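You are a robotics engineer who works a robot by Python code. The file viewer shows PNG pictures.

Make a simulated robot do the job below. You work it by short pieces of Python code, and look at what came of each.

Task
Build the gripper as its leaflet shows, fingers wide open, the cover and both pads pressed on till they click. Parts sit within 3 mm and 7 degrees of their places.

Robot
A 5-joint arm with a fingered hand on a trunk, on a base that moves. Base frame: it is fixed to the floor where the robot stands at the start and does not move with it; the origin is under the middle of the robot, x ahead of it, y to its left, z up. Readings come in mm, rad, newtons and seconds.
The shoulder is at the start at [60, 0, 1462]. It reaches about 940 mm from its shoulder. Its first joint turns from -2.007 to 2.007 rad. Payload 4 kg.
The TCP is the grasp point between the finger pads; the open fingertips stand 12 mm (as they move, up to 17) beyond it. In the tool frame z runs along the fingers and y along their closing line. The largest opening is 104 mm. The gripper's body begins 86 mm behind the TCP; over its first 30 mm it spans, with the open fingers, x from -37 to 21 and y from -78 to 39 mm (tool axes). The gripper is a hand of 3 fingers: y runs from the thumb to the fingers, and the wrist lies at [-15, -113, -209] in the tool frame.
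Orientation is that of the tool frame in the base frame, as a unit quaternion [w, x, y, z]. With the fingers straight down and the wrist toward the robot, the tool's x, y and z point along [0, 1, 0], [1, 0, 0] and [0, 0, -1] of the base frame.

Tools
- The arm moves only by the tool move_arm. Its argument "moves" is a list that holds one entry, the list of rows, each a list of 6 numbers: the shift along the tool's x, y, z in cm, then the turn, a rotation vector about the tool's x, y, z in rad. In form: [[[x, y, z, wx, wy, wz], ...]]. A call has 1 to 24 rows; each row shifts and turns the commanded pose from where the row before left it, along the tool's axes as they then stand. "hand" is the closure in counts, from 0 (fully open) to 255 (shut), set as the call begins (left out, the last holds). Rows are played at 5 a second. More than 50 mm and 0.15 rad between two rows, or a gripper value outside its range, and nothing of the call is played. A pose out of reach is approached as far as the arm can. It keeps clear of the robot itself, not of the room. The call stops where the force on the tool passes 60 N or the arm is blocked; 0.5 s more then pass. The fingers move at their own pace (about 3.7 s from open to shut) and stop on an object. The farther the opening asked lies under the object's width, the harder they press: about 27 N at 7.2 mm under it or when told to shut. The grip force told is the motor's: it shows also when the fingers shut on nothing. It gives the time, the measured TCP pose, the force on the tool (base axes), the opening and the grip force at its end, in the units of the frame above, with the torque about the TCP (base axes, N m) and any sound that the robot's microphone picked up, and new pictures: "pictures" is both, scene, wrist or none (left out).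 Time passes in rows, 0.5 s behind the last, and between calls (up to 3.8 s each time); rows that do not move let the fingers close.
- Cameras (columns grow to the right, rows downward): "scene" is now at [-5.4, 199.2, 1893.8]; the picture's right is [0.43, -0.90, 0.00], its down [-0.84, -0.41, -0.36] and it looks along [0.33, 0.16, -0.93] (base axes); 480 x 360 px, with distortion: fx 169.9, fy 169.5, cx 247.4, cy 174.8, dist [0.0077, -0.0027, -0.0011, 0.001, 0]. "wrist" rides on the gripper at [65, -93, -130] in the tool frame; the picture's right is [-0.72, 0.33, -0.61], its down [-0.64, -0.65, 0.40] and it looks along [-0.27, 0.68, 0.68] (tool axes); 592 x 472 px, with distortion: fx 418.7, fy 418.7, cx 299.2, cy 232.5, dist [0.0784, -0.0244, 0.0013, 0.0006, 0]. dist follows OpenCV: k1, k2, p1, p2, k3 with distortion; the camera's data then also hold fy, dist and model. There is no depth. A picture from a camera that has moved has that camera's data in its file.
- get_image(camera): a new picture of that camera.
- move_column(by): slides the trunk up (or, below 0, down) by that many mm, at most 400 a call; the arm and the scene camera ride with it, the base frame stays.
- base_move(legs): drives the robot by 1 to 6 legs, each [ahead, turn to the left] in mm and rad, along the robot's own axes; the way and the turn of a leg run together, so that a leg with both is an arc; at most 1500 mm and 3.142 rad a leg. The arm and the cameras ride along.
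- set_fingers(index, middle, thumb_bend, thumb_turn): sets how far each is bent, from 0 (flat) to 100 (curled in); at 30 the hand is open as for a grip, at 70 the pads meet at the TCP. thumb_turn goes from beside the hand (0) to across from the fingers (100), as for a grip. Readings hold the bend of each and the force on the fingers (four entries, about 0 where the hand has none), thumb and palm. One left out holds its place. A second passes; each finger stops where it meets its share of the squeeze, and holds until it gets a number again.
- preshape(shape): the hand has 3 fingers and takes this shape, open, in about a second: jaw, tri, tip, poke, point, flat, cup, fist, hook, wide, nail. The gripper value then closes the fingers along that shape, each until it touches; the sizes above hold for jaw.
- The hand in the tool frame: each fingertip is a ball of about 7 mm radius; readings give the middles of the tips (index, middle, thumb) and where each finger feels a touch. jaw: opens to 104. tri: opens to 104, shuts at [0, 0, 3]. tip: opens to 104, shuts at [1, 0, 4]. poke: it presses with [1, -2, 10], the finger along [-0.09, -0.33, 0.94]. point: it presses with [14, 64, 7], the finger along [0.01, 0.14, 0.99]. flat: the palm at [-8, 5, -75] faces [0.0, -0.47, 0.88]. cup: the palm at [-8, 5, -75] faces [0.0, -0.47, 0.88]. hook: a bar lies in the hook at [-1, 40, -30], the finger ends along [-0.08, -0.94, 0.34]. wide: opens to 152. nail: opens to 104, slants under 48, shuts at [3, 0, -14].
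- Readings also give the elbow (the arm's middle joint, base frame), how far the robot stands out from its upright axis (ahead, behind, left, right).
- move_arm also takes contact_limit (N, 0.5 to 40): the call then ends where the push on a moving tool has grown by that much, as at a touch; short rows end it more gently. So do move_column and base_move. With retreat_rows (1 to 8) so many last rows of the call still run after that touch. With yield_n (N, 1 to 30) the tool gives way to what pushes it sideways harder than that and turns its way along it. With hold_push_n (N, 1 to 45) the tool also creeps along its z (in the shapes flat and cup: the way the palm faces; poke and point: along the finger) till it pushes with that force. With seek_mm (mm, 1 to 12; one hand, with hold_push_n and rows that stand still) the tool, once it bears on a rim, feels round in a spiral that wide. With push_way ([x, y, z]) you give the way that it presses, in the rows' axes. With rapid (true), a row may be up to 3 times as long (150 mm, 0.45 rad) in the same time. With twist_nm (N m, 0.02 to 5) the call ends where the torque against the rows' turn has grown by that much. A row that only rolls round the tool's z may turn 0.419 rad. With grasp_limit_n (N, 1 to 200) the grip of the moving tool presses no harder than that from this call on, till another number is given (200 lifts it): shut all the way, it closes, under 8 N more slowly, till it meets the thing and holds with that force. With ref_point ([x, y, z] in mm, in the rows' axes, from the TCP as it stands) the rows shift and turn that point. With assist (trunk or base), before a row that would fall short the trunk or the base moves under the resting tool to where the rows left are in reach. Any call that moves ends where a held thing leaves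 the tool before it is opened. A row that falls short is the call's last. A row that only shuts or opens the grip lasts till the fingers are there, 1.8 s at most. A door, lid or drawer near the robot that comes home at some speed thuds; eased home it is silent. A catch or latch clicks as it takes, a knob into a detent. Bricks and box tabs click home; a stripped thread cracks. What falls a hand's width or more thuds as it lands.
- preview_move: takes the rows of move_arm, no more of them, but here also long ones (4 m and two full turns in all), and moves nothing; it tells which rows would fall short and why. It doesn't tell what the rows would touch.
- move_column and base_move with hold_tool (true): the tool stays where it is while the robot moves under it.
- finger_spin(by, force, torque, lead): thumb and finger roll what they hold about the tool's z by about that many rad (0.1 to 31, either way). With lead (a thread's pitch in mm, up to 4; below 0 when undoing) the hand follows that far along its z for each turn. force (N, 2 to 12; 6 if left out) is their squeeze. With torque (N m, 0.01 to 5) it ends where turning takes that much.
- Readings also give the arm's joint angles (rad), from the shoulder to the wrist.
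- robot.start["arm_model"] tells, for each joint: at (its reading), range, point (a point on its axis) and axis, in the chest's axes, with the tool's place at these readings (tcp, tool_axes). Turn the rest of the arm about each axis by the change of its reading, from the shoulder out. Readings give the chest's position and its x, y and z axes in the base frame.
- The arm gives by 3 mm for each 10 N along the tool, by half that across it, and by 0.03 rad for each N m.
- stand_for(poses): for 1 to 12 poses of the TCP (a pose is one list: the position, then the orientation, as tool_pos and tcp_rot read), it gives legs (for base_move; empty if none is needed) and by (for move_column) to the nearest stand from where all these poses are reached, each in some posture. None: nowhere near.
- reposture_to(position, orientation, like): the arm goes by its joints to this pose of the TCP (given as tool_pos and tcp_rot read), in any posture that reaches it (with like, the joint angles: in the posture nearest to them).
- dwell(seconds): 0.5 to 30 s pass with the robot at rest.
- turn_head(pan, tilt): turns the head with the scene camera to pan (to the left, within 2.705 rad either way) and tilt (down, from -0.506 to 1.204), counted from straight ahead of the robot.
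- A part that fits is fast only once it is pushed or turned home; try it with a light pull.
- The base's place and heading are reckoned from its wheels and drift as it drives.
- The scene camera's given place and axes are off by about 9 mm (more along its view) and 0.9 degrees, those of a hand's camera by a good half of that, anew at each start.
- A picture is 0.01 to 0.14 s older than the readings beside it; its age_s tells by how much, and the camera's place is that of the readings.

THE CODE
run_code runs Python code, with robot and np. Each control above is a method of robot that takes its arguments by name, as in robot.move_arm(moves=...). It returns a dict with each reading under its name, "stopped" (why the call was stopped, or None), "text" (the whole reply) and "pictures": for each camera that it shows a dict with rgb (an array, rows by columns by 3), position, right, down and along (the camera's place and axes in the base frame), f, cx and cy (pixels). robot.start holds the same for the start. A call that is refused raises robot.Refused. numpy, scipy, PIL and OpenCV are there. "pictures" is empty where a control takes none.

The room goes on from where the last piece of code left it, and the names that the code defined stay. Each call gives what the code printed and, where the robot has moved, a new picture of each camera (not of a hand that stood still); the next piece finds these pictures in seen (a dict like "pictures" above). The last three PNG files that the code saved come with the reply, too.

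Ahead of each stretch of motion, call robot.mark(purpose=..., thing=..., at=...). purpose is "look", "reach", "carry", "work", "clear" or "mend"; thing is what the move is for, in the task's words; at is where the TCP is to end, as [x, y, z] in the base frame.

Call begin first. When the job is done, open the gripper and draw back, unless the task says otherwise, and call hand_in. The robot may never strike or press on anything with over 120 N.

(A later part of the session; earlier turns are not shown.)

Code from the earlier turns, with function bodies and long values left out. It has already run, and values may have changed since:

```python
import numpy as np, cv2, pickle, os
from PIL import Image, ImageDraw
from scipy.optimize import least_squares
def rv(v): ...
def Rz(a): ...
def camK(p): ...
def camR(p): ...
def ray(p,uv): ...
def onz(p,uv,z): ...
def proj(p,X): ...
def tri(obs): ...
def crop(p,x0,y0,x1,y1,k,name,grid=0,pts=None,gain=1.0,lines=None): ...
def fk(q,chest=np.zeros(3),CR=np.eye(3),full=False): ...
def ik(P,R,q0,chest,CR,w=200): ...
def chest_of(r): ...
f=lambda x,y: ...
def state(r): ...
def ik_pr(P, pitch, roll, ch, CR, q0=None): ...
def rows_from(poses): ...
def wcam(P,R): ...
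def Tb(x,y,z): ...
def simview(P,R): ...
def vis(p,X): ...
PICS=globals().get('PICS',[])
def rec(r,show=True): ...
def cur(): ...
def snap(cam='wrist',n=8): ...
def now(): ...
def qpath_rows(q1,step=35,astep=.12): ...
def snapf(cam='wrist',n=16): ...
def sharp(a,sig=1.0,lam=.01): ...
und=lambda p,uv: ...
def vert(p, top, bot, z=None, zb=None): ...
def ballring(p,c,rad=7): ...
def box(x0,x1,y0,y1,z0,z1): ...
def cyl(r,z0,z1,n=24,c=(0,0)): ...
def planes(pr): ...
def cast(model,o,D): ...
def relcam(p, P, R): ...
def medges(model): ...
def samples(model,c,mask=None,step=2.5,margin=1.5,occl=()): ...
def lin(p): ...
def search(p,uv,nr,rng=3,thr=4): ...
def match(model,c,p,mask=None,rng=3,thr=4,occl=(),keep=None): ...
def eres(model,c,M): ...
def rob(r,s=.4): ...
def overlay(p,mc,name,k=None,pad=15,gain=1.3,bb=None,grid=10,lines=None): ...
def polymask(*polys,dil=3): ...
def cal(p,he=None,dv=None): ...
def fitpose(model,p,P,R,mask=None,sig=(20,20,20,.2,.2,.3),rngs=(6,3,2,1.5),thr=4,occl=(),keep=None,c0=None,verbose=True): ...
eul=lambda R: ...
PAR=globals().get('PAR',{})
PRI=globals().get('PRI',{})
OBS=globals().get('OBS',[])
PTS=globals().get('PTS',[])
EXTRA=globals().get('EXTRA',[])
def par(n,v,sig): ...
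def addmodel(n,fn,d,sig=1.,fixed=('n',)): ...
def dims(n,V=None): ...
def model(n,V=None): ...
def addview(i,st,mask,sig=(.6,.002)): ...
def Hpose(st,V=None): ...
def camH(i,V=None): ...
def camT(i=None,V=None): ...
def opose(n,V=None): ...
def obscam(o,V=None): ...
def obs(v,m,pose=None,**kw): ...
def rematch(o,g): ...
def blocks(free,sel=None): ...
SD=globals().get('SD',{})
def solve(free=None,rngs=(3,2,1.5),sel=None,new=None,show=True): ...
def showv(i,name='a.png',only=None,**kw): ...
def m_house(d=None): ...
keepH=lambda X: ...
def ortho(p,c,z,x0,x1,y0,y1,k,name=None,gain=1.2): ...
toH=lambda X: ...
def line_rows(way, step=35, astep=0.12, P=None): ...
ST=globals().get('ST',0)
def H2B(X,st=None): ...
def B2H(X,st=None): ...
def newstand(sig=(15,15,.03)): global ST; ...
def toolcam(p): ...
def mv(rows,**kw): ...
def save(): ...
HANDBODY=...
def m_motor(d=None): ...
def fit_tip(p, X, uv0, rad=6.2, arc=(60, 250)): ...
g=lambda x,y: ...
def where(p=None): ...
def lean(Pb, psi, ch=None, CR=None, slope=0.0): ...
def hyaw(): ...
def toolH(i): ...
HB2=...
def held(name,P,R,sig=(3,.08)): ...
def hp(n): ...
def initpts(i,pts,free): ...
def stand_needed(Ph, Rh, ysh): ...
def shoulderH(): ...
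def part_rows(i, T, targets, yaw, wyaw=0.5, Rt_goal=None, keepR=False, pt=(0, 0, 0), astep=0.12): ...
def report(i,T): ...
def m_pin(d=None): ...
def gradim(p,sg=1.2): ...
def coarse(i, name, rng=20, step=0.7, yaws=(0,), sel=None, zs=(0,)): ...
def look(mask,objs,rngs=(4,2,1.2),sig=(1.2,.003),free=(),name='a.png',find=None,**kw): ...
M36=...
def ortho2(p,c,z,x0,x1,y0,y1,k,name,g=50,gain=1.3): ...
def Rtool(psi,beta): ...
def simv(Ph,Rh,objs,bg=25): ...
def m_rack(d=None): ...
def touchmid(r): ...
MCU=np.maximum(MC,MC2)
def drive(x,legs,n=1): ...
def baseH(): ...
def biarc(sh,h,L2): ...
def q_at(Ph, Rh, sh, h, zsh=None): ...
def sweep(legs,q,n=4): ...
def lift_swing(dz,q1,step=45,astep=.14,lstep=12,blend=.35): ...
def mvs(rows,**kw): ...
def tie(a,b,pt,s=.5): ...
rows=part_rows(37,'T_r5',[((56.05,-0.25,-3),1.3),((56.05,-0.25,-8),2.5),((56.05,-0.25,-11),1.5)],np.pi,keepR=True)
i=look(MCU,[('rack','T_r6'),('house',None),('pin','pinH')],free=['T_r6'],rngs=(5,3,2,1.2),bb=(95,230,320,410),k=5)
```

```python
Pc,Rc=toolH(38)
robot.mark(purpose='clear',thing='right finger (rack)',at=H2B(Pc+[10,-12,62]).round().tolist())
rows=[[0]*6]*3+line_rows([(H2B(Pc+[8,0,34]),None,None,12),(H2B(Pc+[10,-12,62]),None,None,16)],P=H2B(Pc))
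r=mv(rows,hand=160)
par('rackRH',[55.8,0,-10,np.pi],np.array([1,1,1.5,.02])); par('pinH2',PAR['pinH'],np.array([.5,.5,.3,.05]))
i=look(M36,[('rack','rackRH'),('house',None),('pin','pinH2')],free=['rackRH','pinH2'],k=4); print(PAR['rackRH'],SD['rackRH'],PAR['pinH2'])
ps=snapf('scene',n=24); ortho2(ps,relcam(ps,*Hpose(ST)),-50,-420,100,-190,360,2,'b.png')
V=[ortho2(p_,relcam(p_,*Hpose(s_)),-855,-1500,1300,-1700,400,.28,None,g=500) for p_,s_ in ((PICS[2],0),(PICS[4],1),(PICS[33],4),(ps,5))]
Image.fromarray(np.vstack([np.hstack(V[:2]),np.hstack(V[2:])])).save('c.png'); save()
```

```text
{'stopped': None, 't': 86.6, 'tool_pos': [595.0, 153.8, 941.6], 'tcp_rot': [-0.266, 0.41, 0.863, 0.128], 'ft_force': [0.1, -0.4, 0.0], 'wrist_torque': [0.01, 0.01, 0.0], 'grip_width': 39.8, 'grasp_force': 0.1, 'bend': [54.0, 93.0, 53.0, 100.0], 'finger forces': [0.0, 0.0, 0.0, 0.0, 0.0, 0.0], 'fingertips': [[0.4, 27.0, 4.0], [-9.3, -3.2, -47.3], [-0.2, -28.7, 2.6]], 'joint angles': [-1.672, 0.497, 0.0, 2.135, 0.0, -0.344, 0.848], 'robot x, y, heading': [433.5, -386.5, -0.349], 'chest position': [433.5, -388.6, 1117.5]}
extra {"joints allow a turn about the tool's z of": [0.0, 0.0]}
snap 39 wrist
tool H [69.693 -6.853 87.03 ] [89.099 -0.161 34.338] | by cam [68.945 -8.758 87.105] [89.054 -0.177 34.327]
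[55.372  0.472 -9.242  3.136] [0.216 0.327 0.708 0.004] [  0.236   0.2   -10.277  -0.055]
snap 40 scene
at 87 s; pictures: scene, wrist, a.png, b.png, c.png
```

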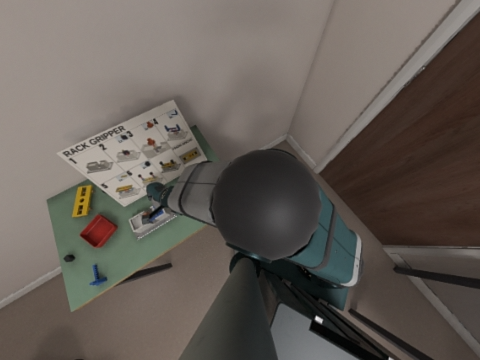

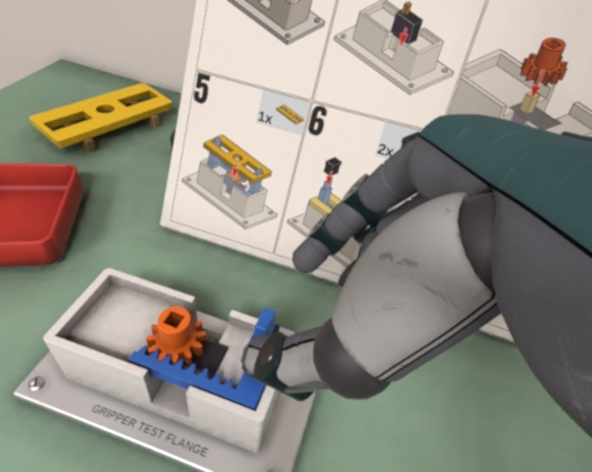

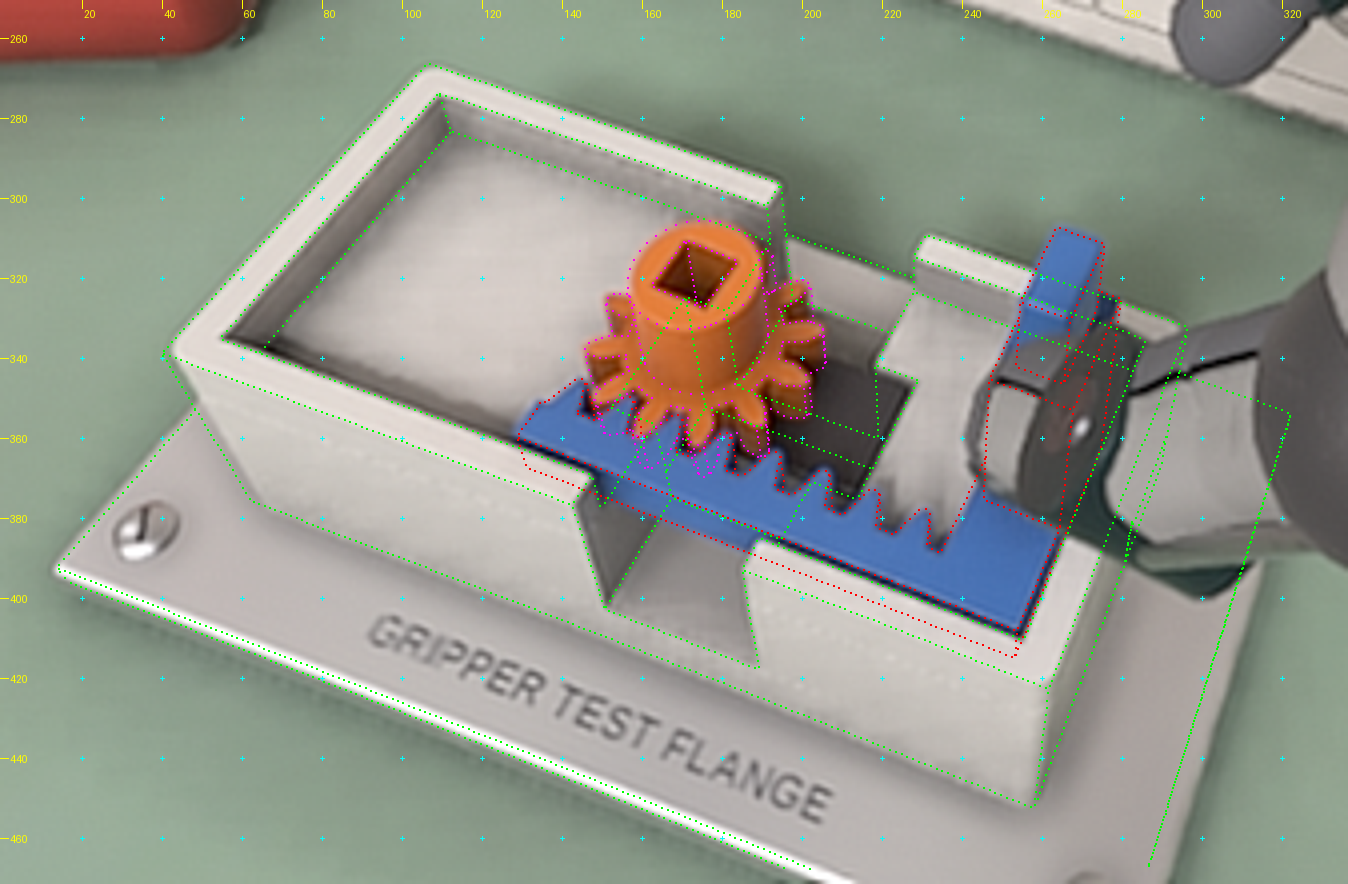

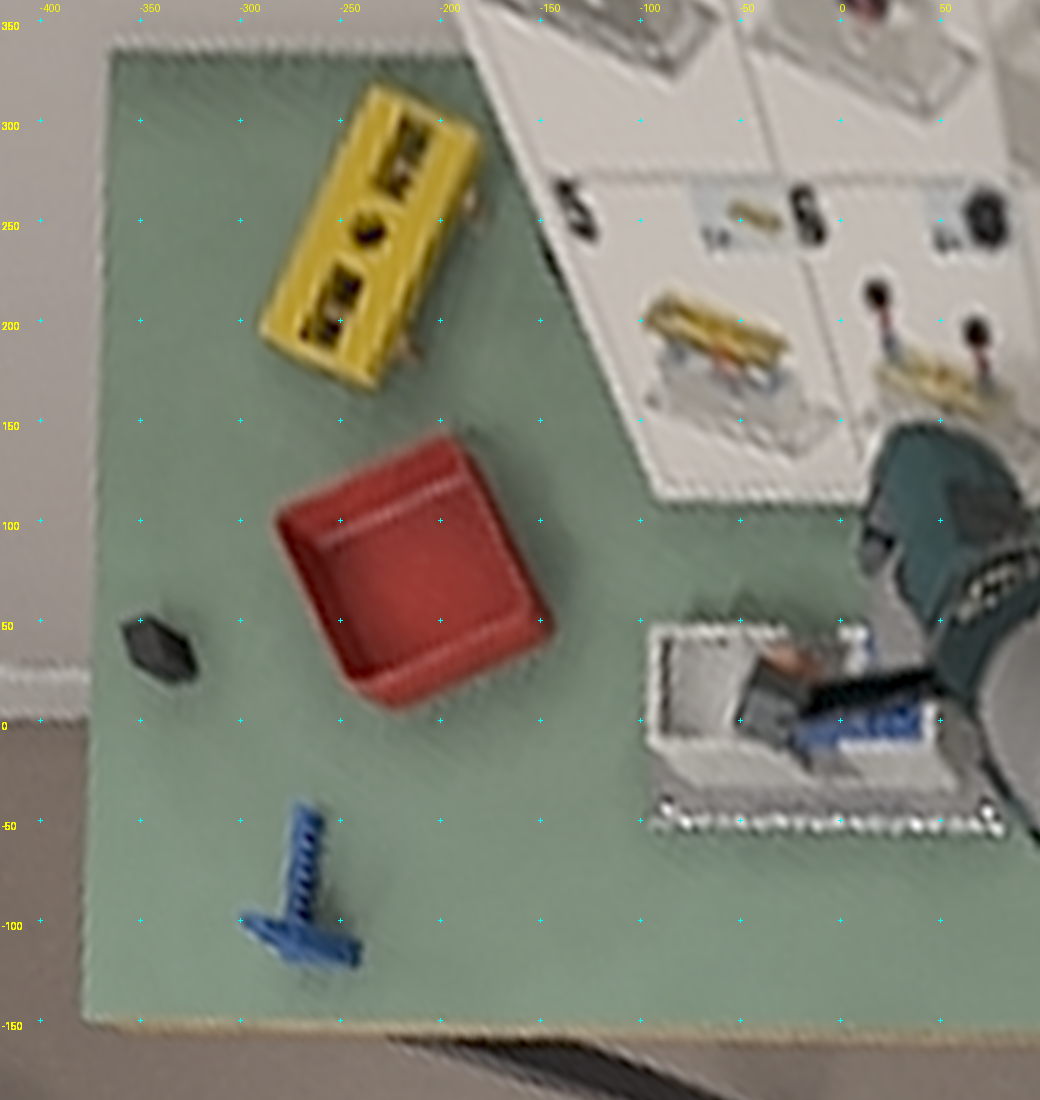

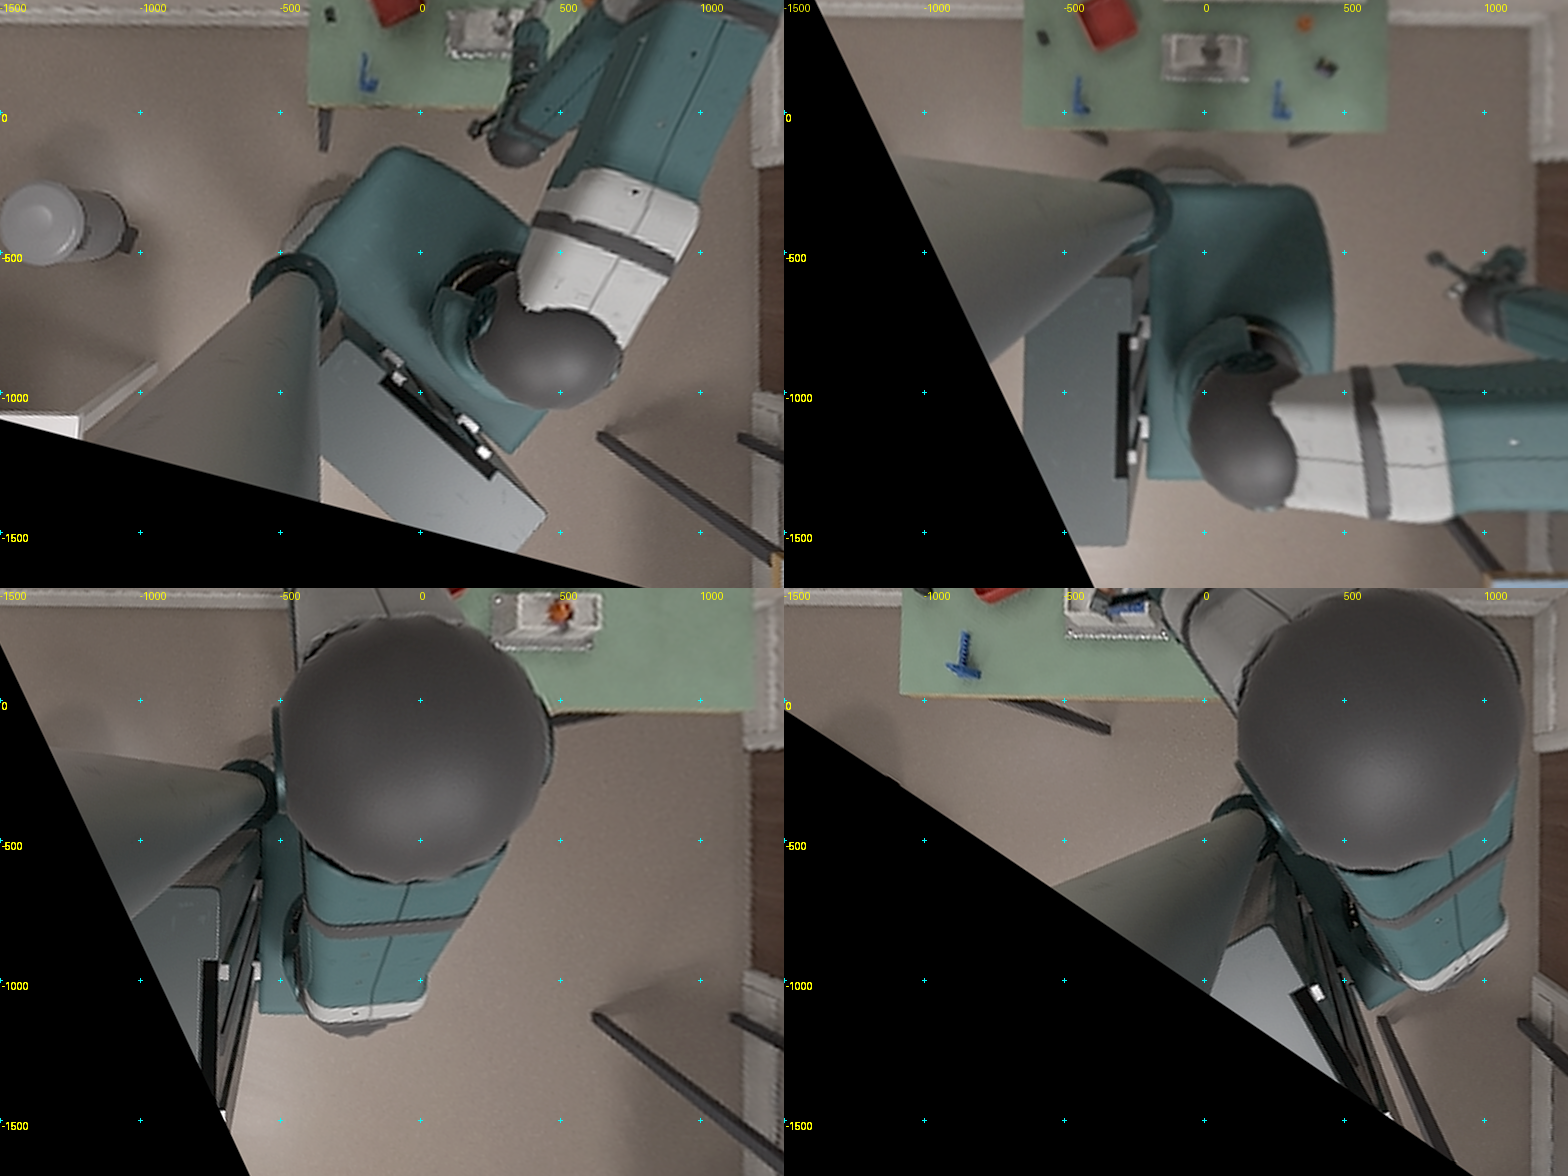

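```python
zt=PAR['zt'][0]; par('rackL0',[-247,-112,np.radians(84.5)],np.array([15,15,.1]))
m=PAR['rackL0']; Rg=Rtool(m[2],np.radians(41)); G_=np.array([m[0],m[1],zt+33])-3*Rg[:,2]
sh,hd=shoulderH(); u=np.array([np.cos(np.radians(hd)),np.sin(np.radians(hd))])
t=least_squares(lambda t:stand_needed(G_,Rg,sh[1]+t[0]*u[1])[0][0]-(sh[0]+t[0]*u[0]),[-300]).x[0]; print(t,sh[:2]+t*u); q_at(G_,Rg,sh[:2]+t*u,np.radians(hd))
robot.mark(purpose='reach',thing='left finger (rack)',at=H2B(G_).round().tolist())
r=rec(robot.base_move(legs=[[round(t),0]])); newstand((8,8,.01))
p=snapf(); i=len(PICS)-1; where(p); addview(i,ST,M36,sig=(1.2,.003)); obs(i,'rack','rackL0'); coarse(i,'rackL0',rng=24,step=1.2,yaws=(-.03,0,.03)); solve(['rackL0'],rngs=(3,2,1.2)); showv(i,'a.png',k=6,grid=20)
```

```text
-319.7792389351356 [ 156.124 -609.164]
q [-1.668  0.899  1.866 -0.547  0.965] err [0. 0. 0.] [-0.  0.  0.]
pic 41 scene
{'stopped': None, 't': 89.0, 'tool_pos': [299.3, 264.9, 941.6], 'tcp_rot': [-0.266, 0.412, 0.862, 0.128], 'ft_force': [-0.1, 0.4, 1.3], 'wrist_torque': [-0.01, -0.04, 0.0], 'grip_width': 39.8, 'grasp_force': 0.0, 'bend': [54.0, 93.0, 53.0, 100.0], 'finger forces': [0.0, 0.0, 0.0, 0.0, 0.0, 0.1], 'fingertips': [[0.4, 27.0, 4.0], [-9.3, -3.2, -47.3], [-0.2, -28.7, 2.6]], 'joint angles': [-1.674, 0.499, 0.0, 2.135, 0.0, -0.342, 0.848], 'robot x, y, heading': [138.6, -274.1, -0.351], 'chest position': [136.0, -277.1, 1117.3]}
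snap 42 wrist
tool H [-205.563 -161.824   87.03 ] [88.854 -0.085 34.34 ] | by cam [-207.454 -164.453   85.944] [88.85  -0.141 34.317]
coarse rackL0 [1220.75    1.2     3.6     0.      0.  ]
rackL0 [-245.528 -108.668] 85.29 +- [0.13 0.15] 0.21
[(42, 'rack', 132, 0.17)]
at 89 s; pictures: scene, wrist, a.png
```

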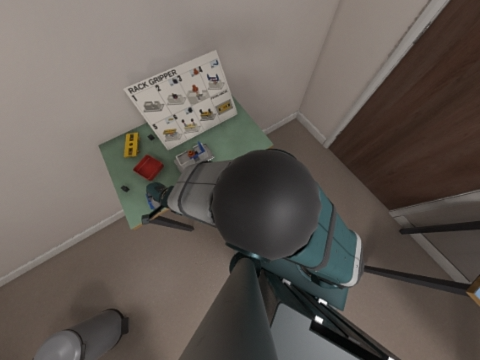

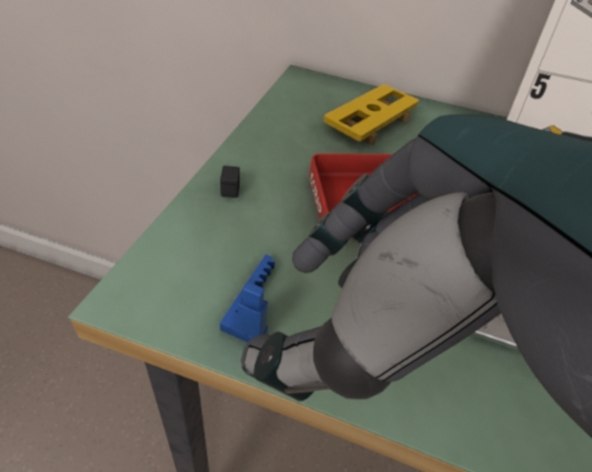

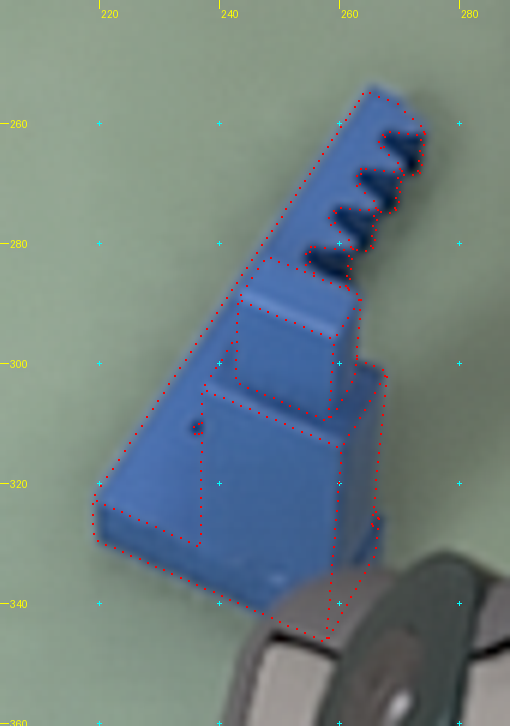

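```python
m=PAR['rackL0']; Pt,Rt=toolH(42); G_=np.array([m[0],m[1],zt+33])-3*Rg[:,2]+.5*Rg[:,1]
pit,ro,q,ok=lean(H2B(G_),hyaw()+m[2]); print(q,ok)
rows=line_rows([(H2B(G_+[3,-3,52]),pit,ro,25),(H2B(G_+[0,0,36]),pit,ro,16),(H2B(G_),pit,ro,9)],P=H2B(Pt))
r=mv(rows,hand=178)
M30=polymask(HANDBODY,HB2,[(365,165),(310,215),(286,258),(300,285),(345,258),(400,200)],[(325,305),(280,312),(252,328),(244,355),(302,390),(335,382)])
i=look(M30,[('rack','rackL0')],rngs=(3,2,1.2),find=4,k=6); solve(['rackL0','dv42','dv%d'%i],rngs=(1.2,)); Pt,Rt=toolH(i); Po,Ro=opose('rackL0'); print('tips in rack',(Pt+np.array(cur()['fingertips'])@Rt.T-Po)@Ro,len(OBS[-1]['M']['I']))
```

```text
[-1.669  0.892  1.86  -0.518  0.94 ] True
{'stopped': None, 't': 91.5, 'tool_pos': [318.7, 328.3, 835.7], 'tcp_rot': [-0.3, 0.433, 0.836, 0.156], 'ft_force': [-0.2, -0.9, 0.9], 'wrist_torque': [0.03, 0.01, 0.0], 'grip_width': 27.7, 'grasp_force': 0.1, 'bend': [57.0, 93.0, 58.0, 100.0], 'finger forces': [0.1, 0.0, 0.0, 0.0, 0.1, 0.1], 'fingertips': [[-0.1, 21.8, 4.4], [-9.2, -4.7, -46.8], [-0.2, -24.1, 3.8]], 'joint angles': [-1.667, 0.887, 0.0, 1.866, 0.0, -0.52, 0.939], 'robot x, y, heading': [138.7, -274.2, -0.351], 'chest position': [136.4, -277.3, 1117.3]}
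extra {"joints allow a turn about the tool's z of": [0.0, 0.0]}
snap 43 wrist
tool H [-241.633 -106.192  -18.87 ] [85.188 -0.059 39.512] | by cam [-242.311 -106.701  -18.621] [85.059 -0.154 39.595]
coarse dv43 [893.86  -0.    -0.8    0.     0.  ]
rackL0 [-245.424 -108.544] 85.29 +- [0.98 1.05] 0.18
dv42 [ 0.199  0.121 -0.227] [ 0.01  0.   -0.01] +- [0.96 0.97 0.94] [0.13 0.14 0.15]
dv43 [-0.221 -0.127 -0.559] [ 0.02 -0.02  0.02] +- [0.96 0.97 0.67] [0.13 0.15 0.15]
[(42, 'rack', 130, 0.16), (43, 'rack', 121, 0.07)]
tips in rack [[ 23.72   -0.238  31.676]
 [ -3.035 -39.787  65.24 ]
 [-22.183  -0.527  31.928]] 121
at 91 s; pictures: scene, wrist, a.png
```

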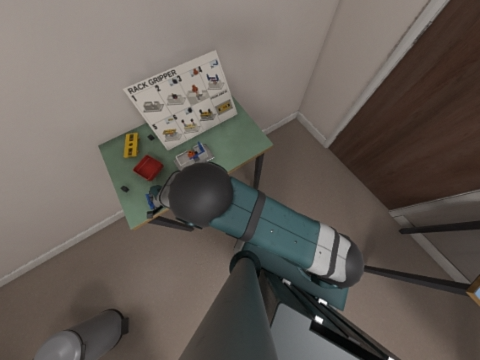

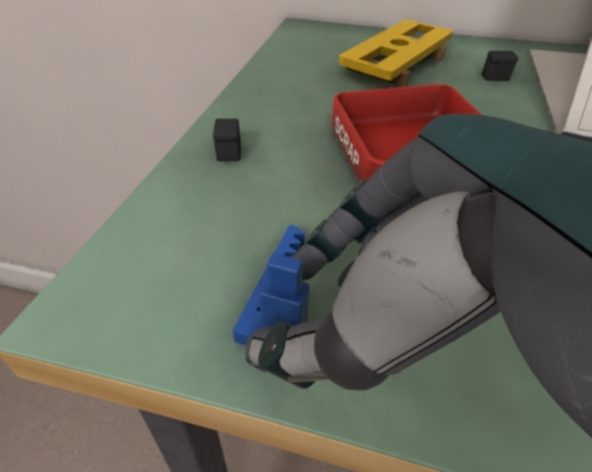

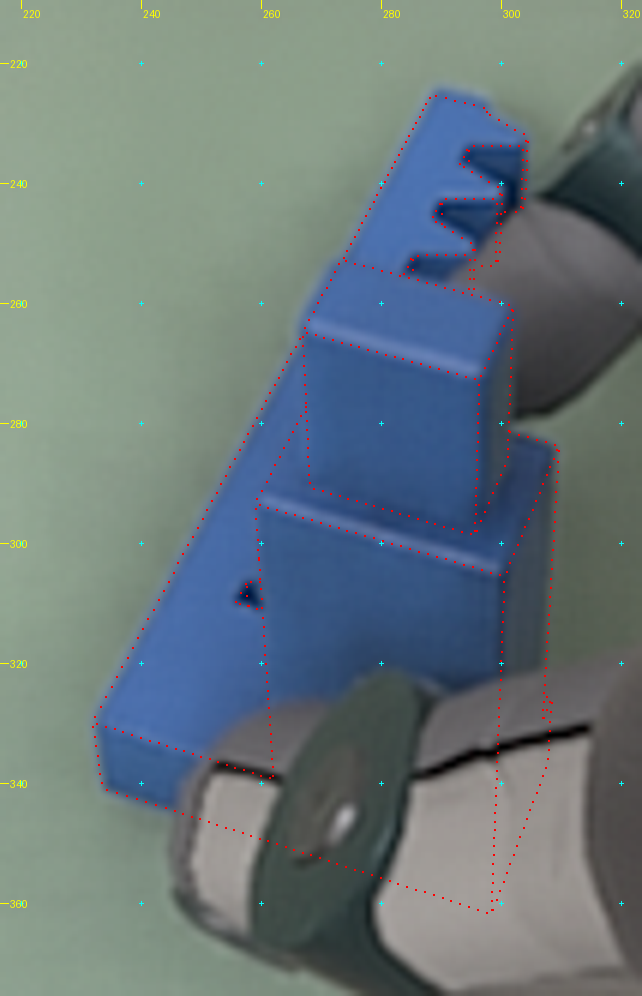

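```python
r=mv([[0]*6]*3,hand=255,grasp_limit_n=14)
Pt,Rt=toolH(43); Po,Ro=opose('rackL0'); P_=Rt.T@(Po-Pt); P_[1]=touchmid(r)[1]; held('T_l',P_,Rt.T@Ro,sig=(2,.1))
p=snapf(); i=len(PICS)-1; addview(i,ST,MCU); obs(i,'rack','T_l'); solve(['T_l'],rngs=(5,3,2,1.2)); showv(i,'a.png',k=6,grid=20); report(i,'T_l')
crop(PICS[43],325,5,540,100,7,'b.png',grid=10,gain=1.6); crop(PICS[43],200,108,255,170,12,'c.png',grid=10,gain=2)
```

```text
{'stopped': None, 't': 93.3, 'tool_pos': [318.8, 328.4, 835.7], 'tcp_rot': [-0.3, 0.433, 0.836, 0.156], 'ft_force': [-0.5, -0.1, -0.3], 'wrist_torque': [0.02, -0.02, 0.03], 'grip_width': 6.6, 'grasp_force': 13.5, 'bend': [68.0, 97.0, 65.0, 100.0], 'finger forces': [12.9, 0.1, 0.0, 0.0, 12.7, 0.0], 'fingertips': [[1.1, 8.0, 4.0], [-8.7, -3.3, -54.1], [0.2, -12.8, 1.7]], 'joint angles': [-1.665, 0.887, 0.0, 1.866, 0.0, -0.52, 0.939], 'robot x, y, heading': [138.7, -274.2, -0.351], 'chest position': [136.5, -277.2, 1117.2]}
extra {'mean force': [0.16, -0.01, 0.21], 'touch': [[0.8, 4.6, 3.9], None, [0.0, -7.3, 3.2]], "joints allow a turn about the tool's z of": [0.0, 0.0]}
snap 44 wrist
T_l [-20.071  -2.878  27.038] [ 2.01 -0.64 -3.25] +- [0.16 0.26 0.4 ] [0.12 0.17 0.14]
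[(44, 'rack', 193, 0.13)]
he [-0.716  6.514 -8.6  ] [ 0.331  0.17  -0.339] dv [0. 0. 0.] tool [-242.292 -106.566  -18.731] 
part in H [-244.288 -109.193  -52.366] [89.054 -0.461 -0.685] [('rack', 193, 0.13)]
at 93 s; pictures: scene, wrist, a.png, b.png, c.png
```

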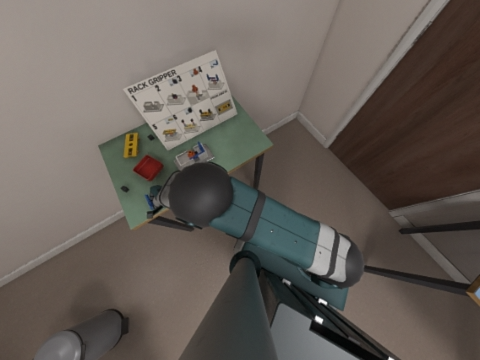

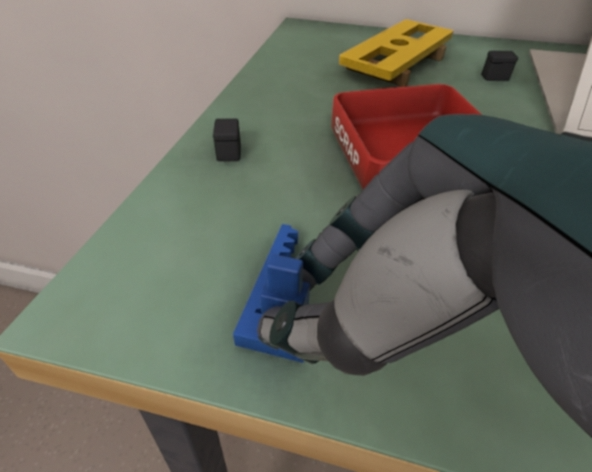

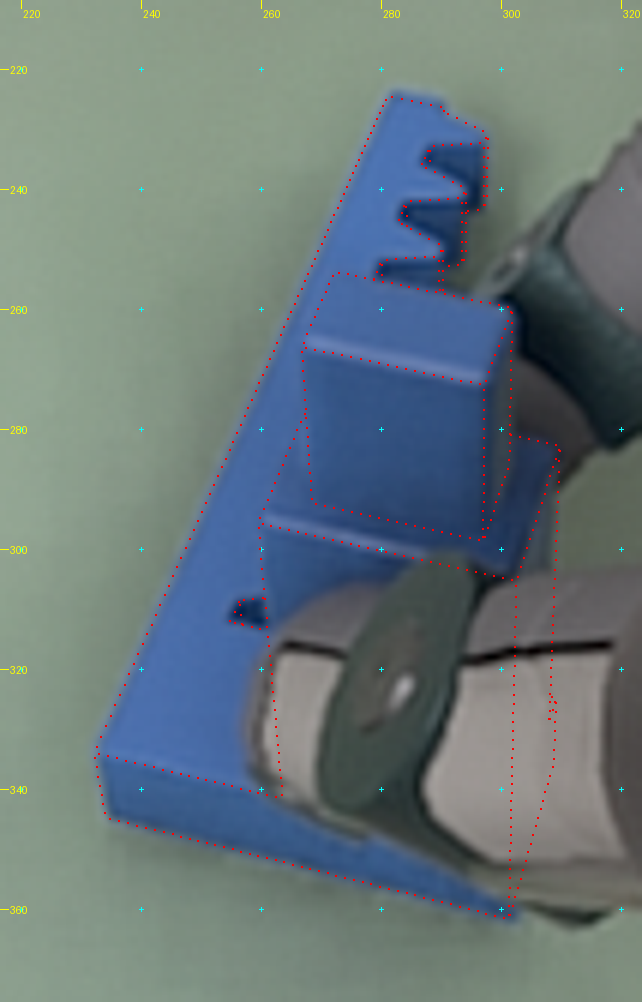

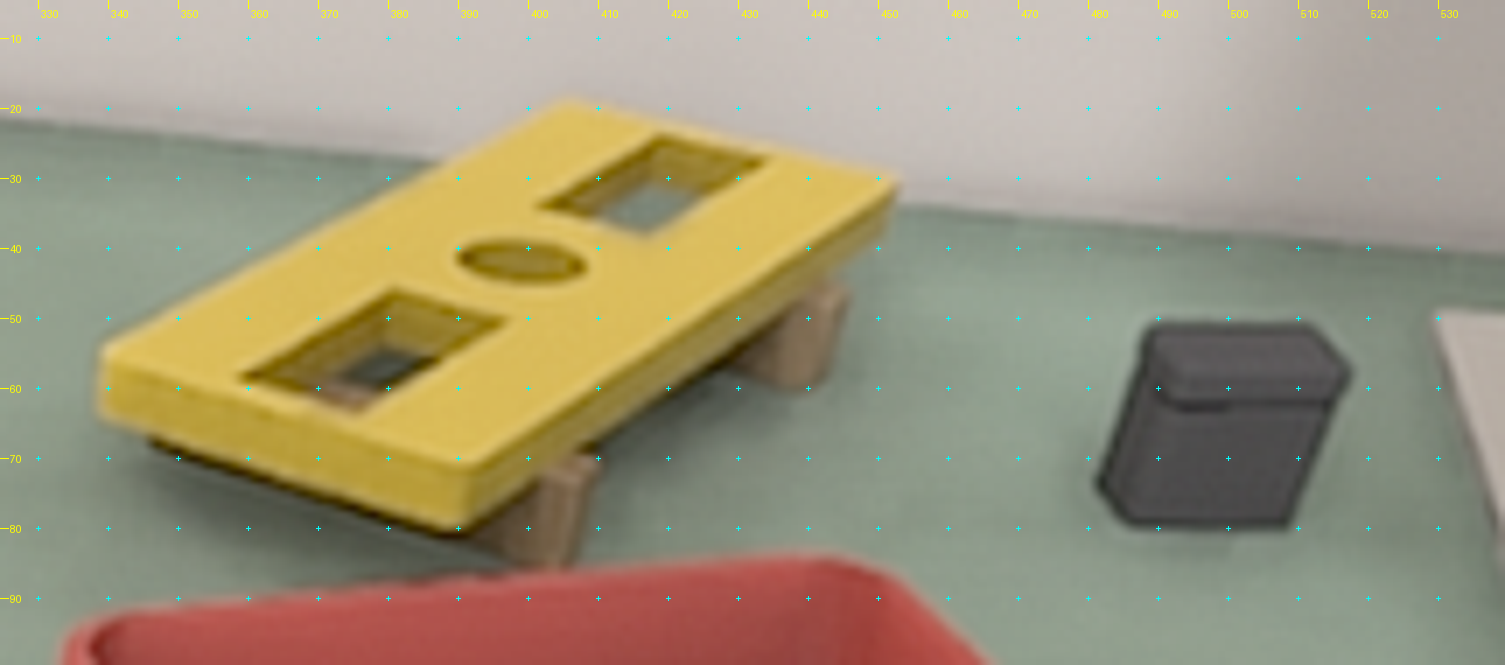

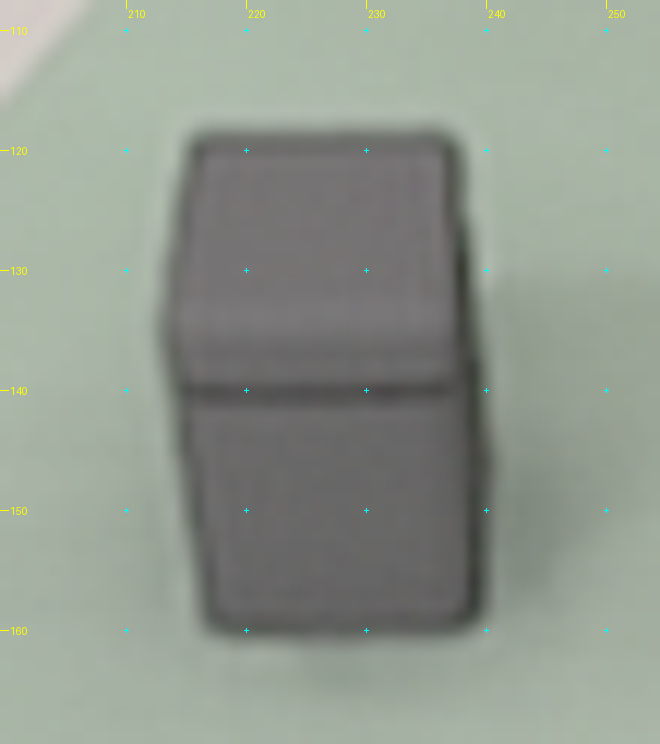

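```python
Po,Ro=opose('T_l'); Rg=Ro.T; Pg=np.array([-55,0,68])-Rg@Po
need=stand_needed(Pg,Rg,-420); print(need); h=np.radians(-27)
q1=q_at(Pg,Rg,need[0],h); legs=biarc(need[0],h,-560); sweep(legs,q1)
rows=lift_swing(50,q1,step=45,lstep=17,blend=.4)
```

```text
(array([-548.056, -420.   ]), np.float64(36.78832968559412), np.float64(466.2409082423284), np.float64(252.22519644210053))
q [-1.113  0.62   1.894 -0.283  0.958] err [ 0. -0. -0.] [0. 0. 0.]
legs [[-213.4, -0.9733], [-560.0, -0.0191]] miss [ 0. -0.]
base [ 105. -635.] 30.0 tcp [ 78.  38. 102.]
base [  56. -656.] 16.0 tcp [192.   4. 102.]
base [   3. -664.] 2.0 tcp [295. -56. 102.]
base [ -50. -659.] -12.0 tcp [ 380. -140.  102.]
base [-100. -642.] -26.0 tcp [ 442. -241.  102.]
base [-226. -581.] -26.0 tcp [ 318. -183.  102.]
base [-351. -519.] -26.0 tcp [ 194. -123.  102.]
base [-477. -456.] -27.0 tcp [ 71. -63. 102.]
base [-601. -393.] -27.0 tcp [-52.  -2. 102.]
14 rows [[-241.0, -107.0, -17.0], [-241.0, -107.0, 33.0], [-164.0, -50.0, 95.0], [-78.0, -5.0, 102.0], [14.0, 26.0, 102.0]]
at 93 s; pictures: none, as the robot has not moved
```

```python
robot.mark(purpose='carry',thing='left finger (rack)',at=H2B(Pg-[0,0,78]).round().tolist())
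r=mvs(rows); assert not r['stopped'] and r['grasp_force']>8
p=snapf(); i=len(PICS)-1; addview(i,ST,MCU); held('T_l2',*opose('T_l'),sig=(2,.1)); tie('T_l','T_l2',(0,0,32)); obs(i,'rack','T_l2'); solve(['T_l2'],rngs=(5,3,2,1.2)); report(i,'T_l2'); showv(i,'b.png',k=5)
Po,Ro=opose('T_l2'); Rg=Ro.T; Pg=np.array([-55,0,68])-Rg@Po
need2=stand_needed(Pg,Rg,-420); print(need2)
assert abs(need2[0][0]-need[0][0])<35
legs=biarc(need2[0],h,-560)
r=rec(robot.base_move(legs=legs)); newstand((25,25,.03))
held('T_l3',*opose('T_l2'),sig=(2,.1)); tie('T_l2','T_l3',(0,0,32))
i=look(MCU,[('rack','T_l3'),('house',None),('pin','pinH2'),('rack','rackRH')],rngs=(6,4,2,1.2),free=['st%d'%ST,'T_l3'],find=30,k=4); report(i,'T_l3'); print(shoulderH())
```

```text
{'stopped': None, 't': 96.7, 'tool_pos': [634.8, 178.2, 954.3], 'tcp_rot': [-0.253, 0.648, 0.679, 0.234], 'ft_force': [-0.3, 0.0, -0.6], 'wrist_torque': [0.02, -0.01, 0.02], 'grip_width': 6.2, 'grasp_force': 13.8, 'bend': [68.0, 100.0, 65.0, 100.0], 'finger forces': [13.2, 0.0, 0.1, 0.1, 13.2, 0.0], 'fingertips': [[2.0, 9.0, 4.7], [-9.2, -1.4, -58.6], [1.1, -12.5, 3.5]], 'joint angles': [-1.117, 0.623, 0.0, 1.894, 0.0, -0.283, 0.963], 'robot x, y, heading': [138.7, -274.2, -0.351], 'chest position': [136.5, -277.2, 1117.2]}
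extra {'touch': [[1.4, 3.7, 3.4], None, [0.2, -8.1, 3.1]], "joints allow a turn about the tool's z of": [0.0, 0.0]}
snap 45 wrist
T_l2 [-19.095  -3.087  27.41 ] [-0.04  0.84  0.75] +- [0.12 0.19 0.3 ] [0.11 0.18 0.14]
[(45, 'rack', 188, 0.15)]
he [-0.716  6.514 -8.6  ] [ 0.331  0.17  -0.339] dv [0. 0. 0.] tool [76.942 37.496 98.739] 
part in H [72.368 36.724 65.514] [56.21   0.542  0.96 ] [('rack', 188, 0.15)]
(array([-550.071, -420.   ]), np.float64(36.66726308532554), np.float64(468.4669835917276), np.float64(253.19539583062522))
legs [[-215.6, -0.9735], [-560.0, -0.0189]] miss [0. 0.]
pic 46 scene
{'stopped': None, 't': 102.5, 'tool_pos': [528.8, 230.9, 953.0], 'tcp_rot': [-0.105, 0.898, 0.275, 0.327], 'ft_force': [0.3, -0.1, 0.4], 'wrist_torque': [0.0, 0.0, -0.02], 'grip_width': 6.2, 'grasp_force': 13.9, 'bend': [68.0, 100.0, 65.0, 100.0], 'finger forces': [13.2, 0.0, 0.0, 0.1, 13.2, 0.1], 'fingertips': [[2.0, 9.0, 4.7], [-9.2, -1.4, -58.6], [1.1, -12.5, 3.5]], 'joint angles': [-1.115, 0.625, 0.0, 1.89, 0.0, -0.281, 0.96], 'robot x, y, heading': [-115.2, 418.4, -1.379], 'chest position': [-118.3, 421.3, 1115.4]}
extra {'touch': [[2.6, 3.8, 3.9], None, [2.3, -7.9, 3.0]]}
snap 47 wrist
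tool H [-31.922  -7.956  98.43 ] [-5.792  0.5   40.171] | by cam [-33.374  -7.096  98.837] [-5.782  0.632 40.321]
coarse st7 [3778.28    2.4     1.2     0.      0.  ]
he [-0.716  6.514 -8.6  ] [ 0.331  0.17  -0.339] dv [ 0.003 -0.002 -3.248] tool [-32.469  -8.637  95.203] 
part in H [-36.201  -4.967  62.151] [-3.364  1.914  0.756] [('rack', 197, 0.15), ('house', 315, 0.31), ('pin', 3, 0.01), ('rack', 23, 0.22)]
(array([-538.096, -413.583,  260.83 ]), np.float64(-28.739370404446866))
at 102 s; pictures: scene, wrist, b.png, a.png
```

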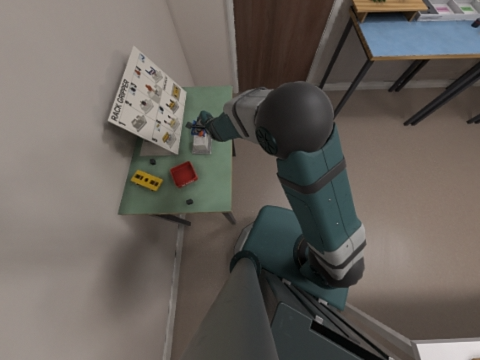

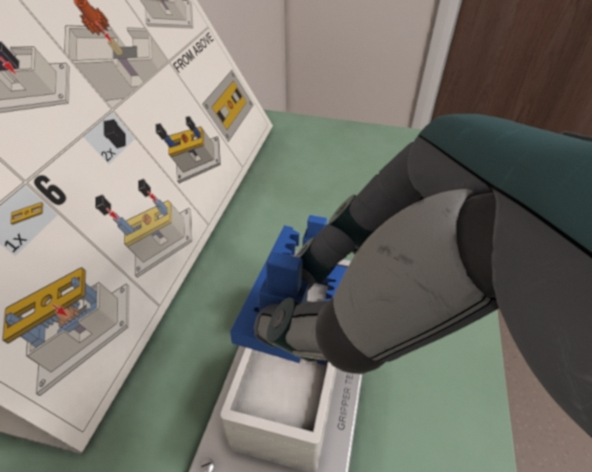

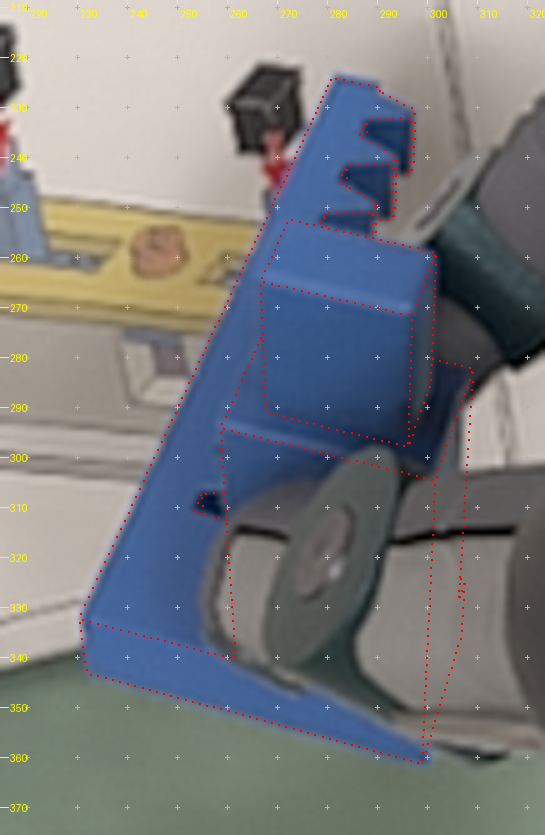

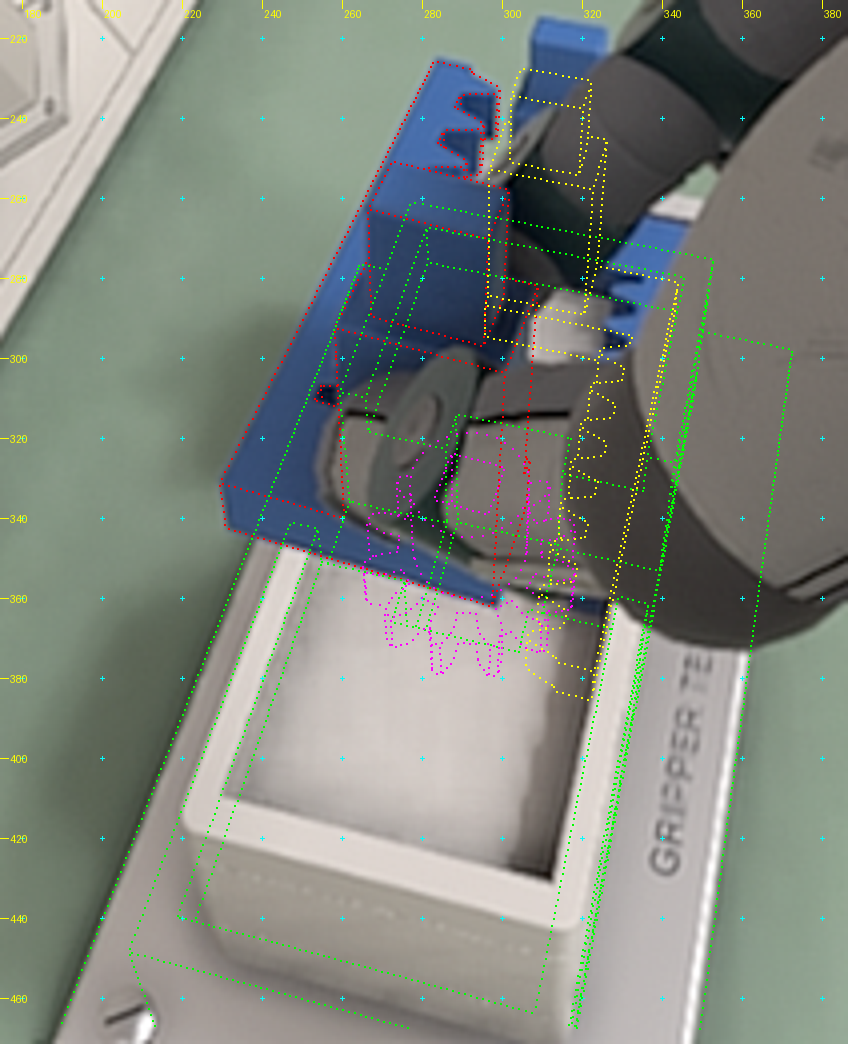

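```python
PAR['dv47'][:]=0; d=dims('rack'); rp=PAR['rackRH']
initpts(47,[('inBL',(229.3,409.3)),('inFL',(312.3,431)),((rp[0]+d['pa'],rp[1]+d['pb'],rp[2]+d['Ht']),(309,214.3)),((rp[0]+d['pa'],rp[1]-d['pb'],rp[2]+d['Ht']),(326.5,218))],['st7','dv47'])
solve(['st7','dv47','T_l3'],rngs=(3,2,1.2)); report(47,'T_l3'); print(shoulderH()); showv(47,'a.png',k=4,grid=20)
LP=[tri([(camH(i),uv) for i,uv in PTS[k]])[0] for k in (3,4,6,5)]; print(LP,proj(camH(47),LP))
crop(PICS[47],140,110,290,320,5,'b.png',grid=10,pts=proj(camH(47),LP))
```

```text
init res [[-0.1, -0.1], [0.1, 0.1], [0.4, 0.4], [-0.4, -0.4]]
st7 [568.912 201.394] -50.8 +- [1.34 1.36] 0.21
dv47 [-0.029  0.025 -0.289] [ 0.23 -0.2   0.02] +- [1.2  1.2  0.47] [0.13 0.13 0.17]
T_l3 [-18.758  -3.633  27.481] [0.04 0.06 1.7 ] +- [0.12 0.19 0.3 ] [0.13 0.16 0.14]
[(47, 'rack', 197, 0.16), (47, 'house', 334, 0.21), (47, 'rack', 39, 0.21)]
he [-0.716  6.514 -8.6  ] [ 0.331  0.17  -0.339] dv [-0.029  0.025 -0.289] tool [-49.853 -10.818  98.609] 
part in H [-53.565  -6.834  65.584] [-2.802  1.86   1.367] [('rack', 197, 0.16), ('house', 334, 0.21), ('rack', 39, 0.21)]
(array([-551.878, -421.93 ,  260.83 ]), np.float64(-28.210582276569426))
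[array([ 19.868, 123.375, -43.626]), array([120.246, 122.273, -42.462]), array([222.154, 124.426, -44.479]), array([322.209, 124.694, -44.633])] [[158.814 306.037]
 [208.652 224.821]
 [241.738 168.208]
 [267.027 125.662]]
at 102 s; pictures: a.png, b.png
```

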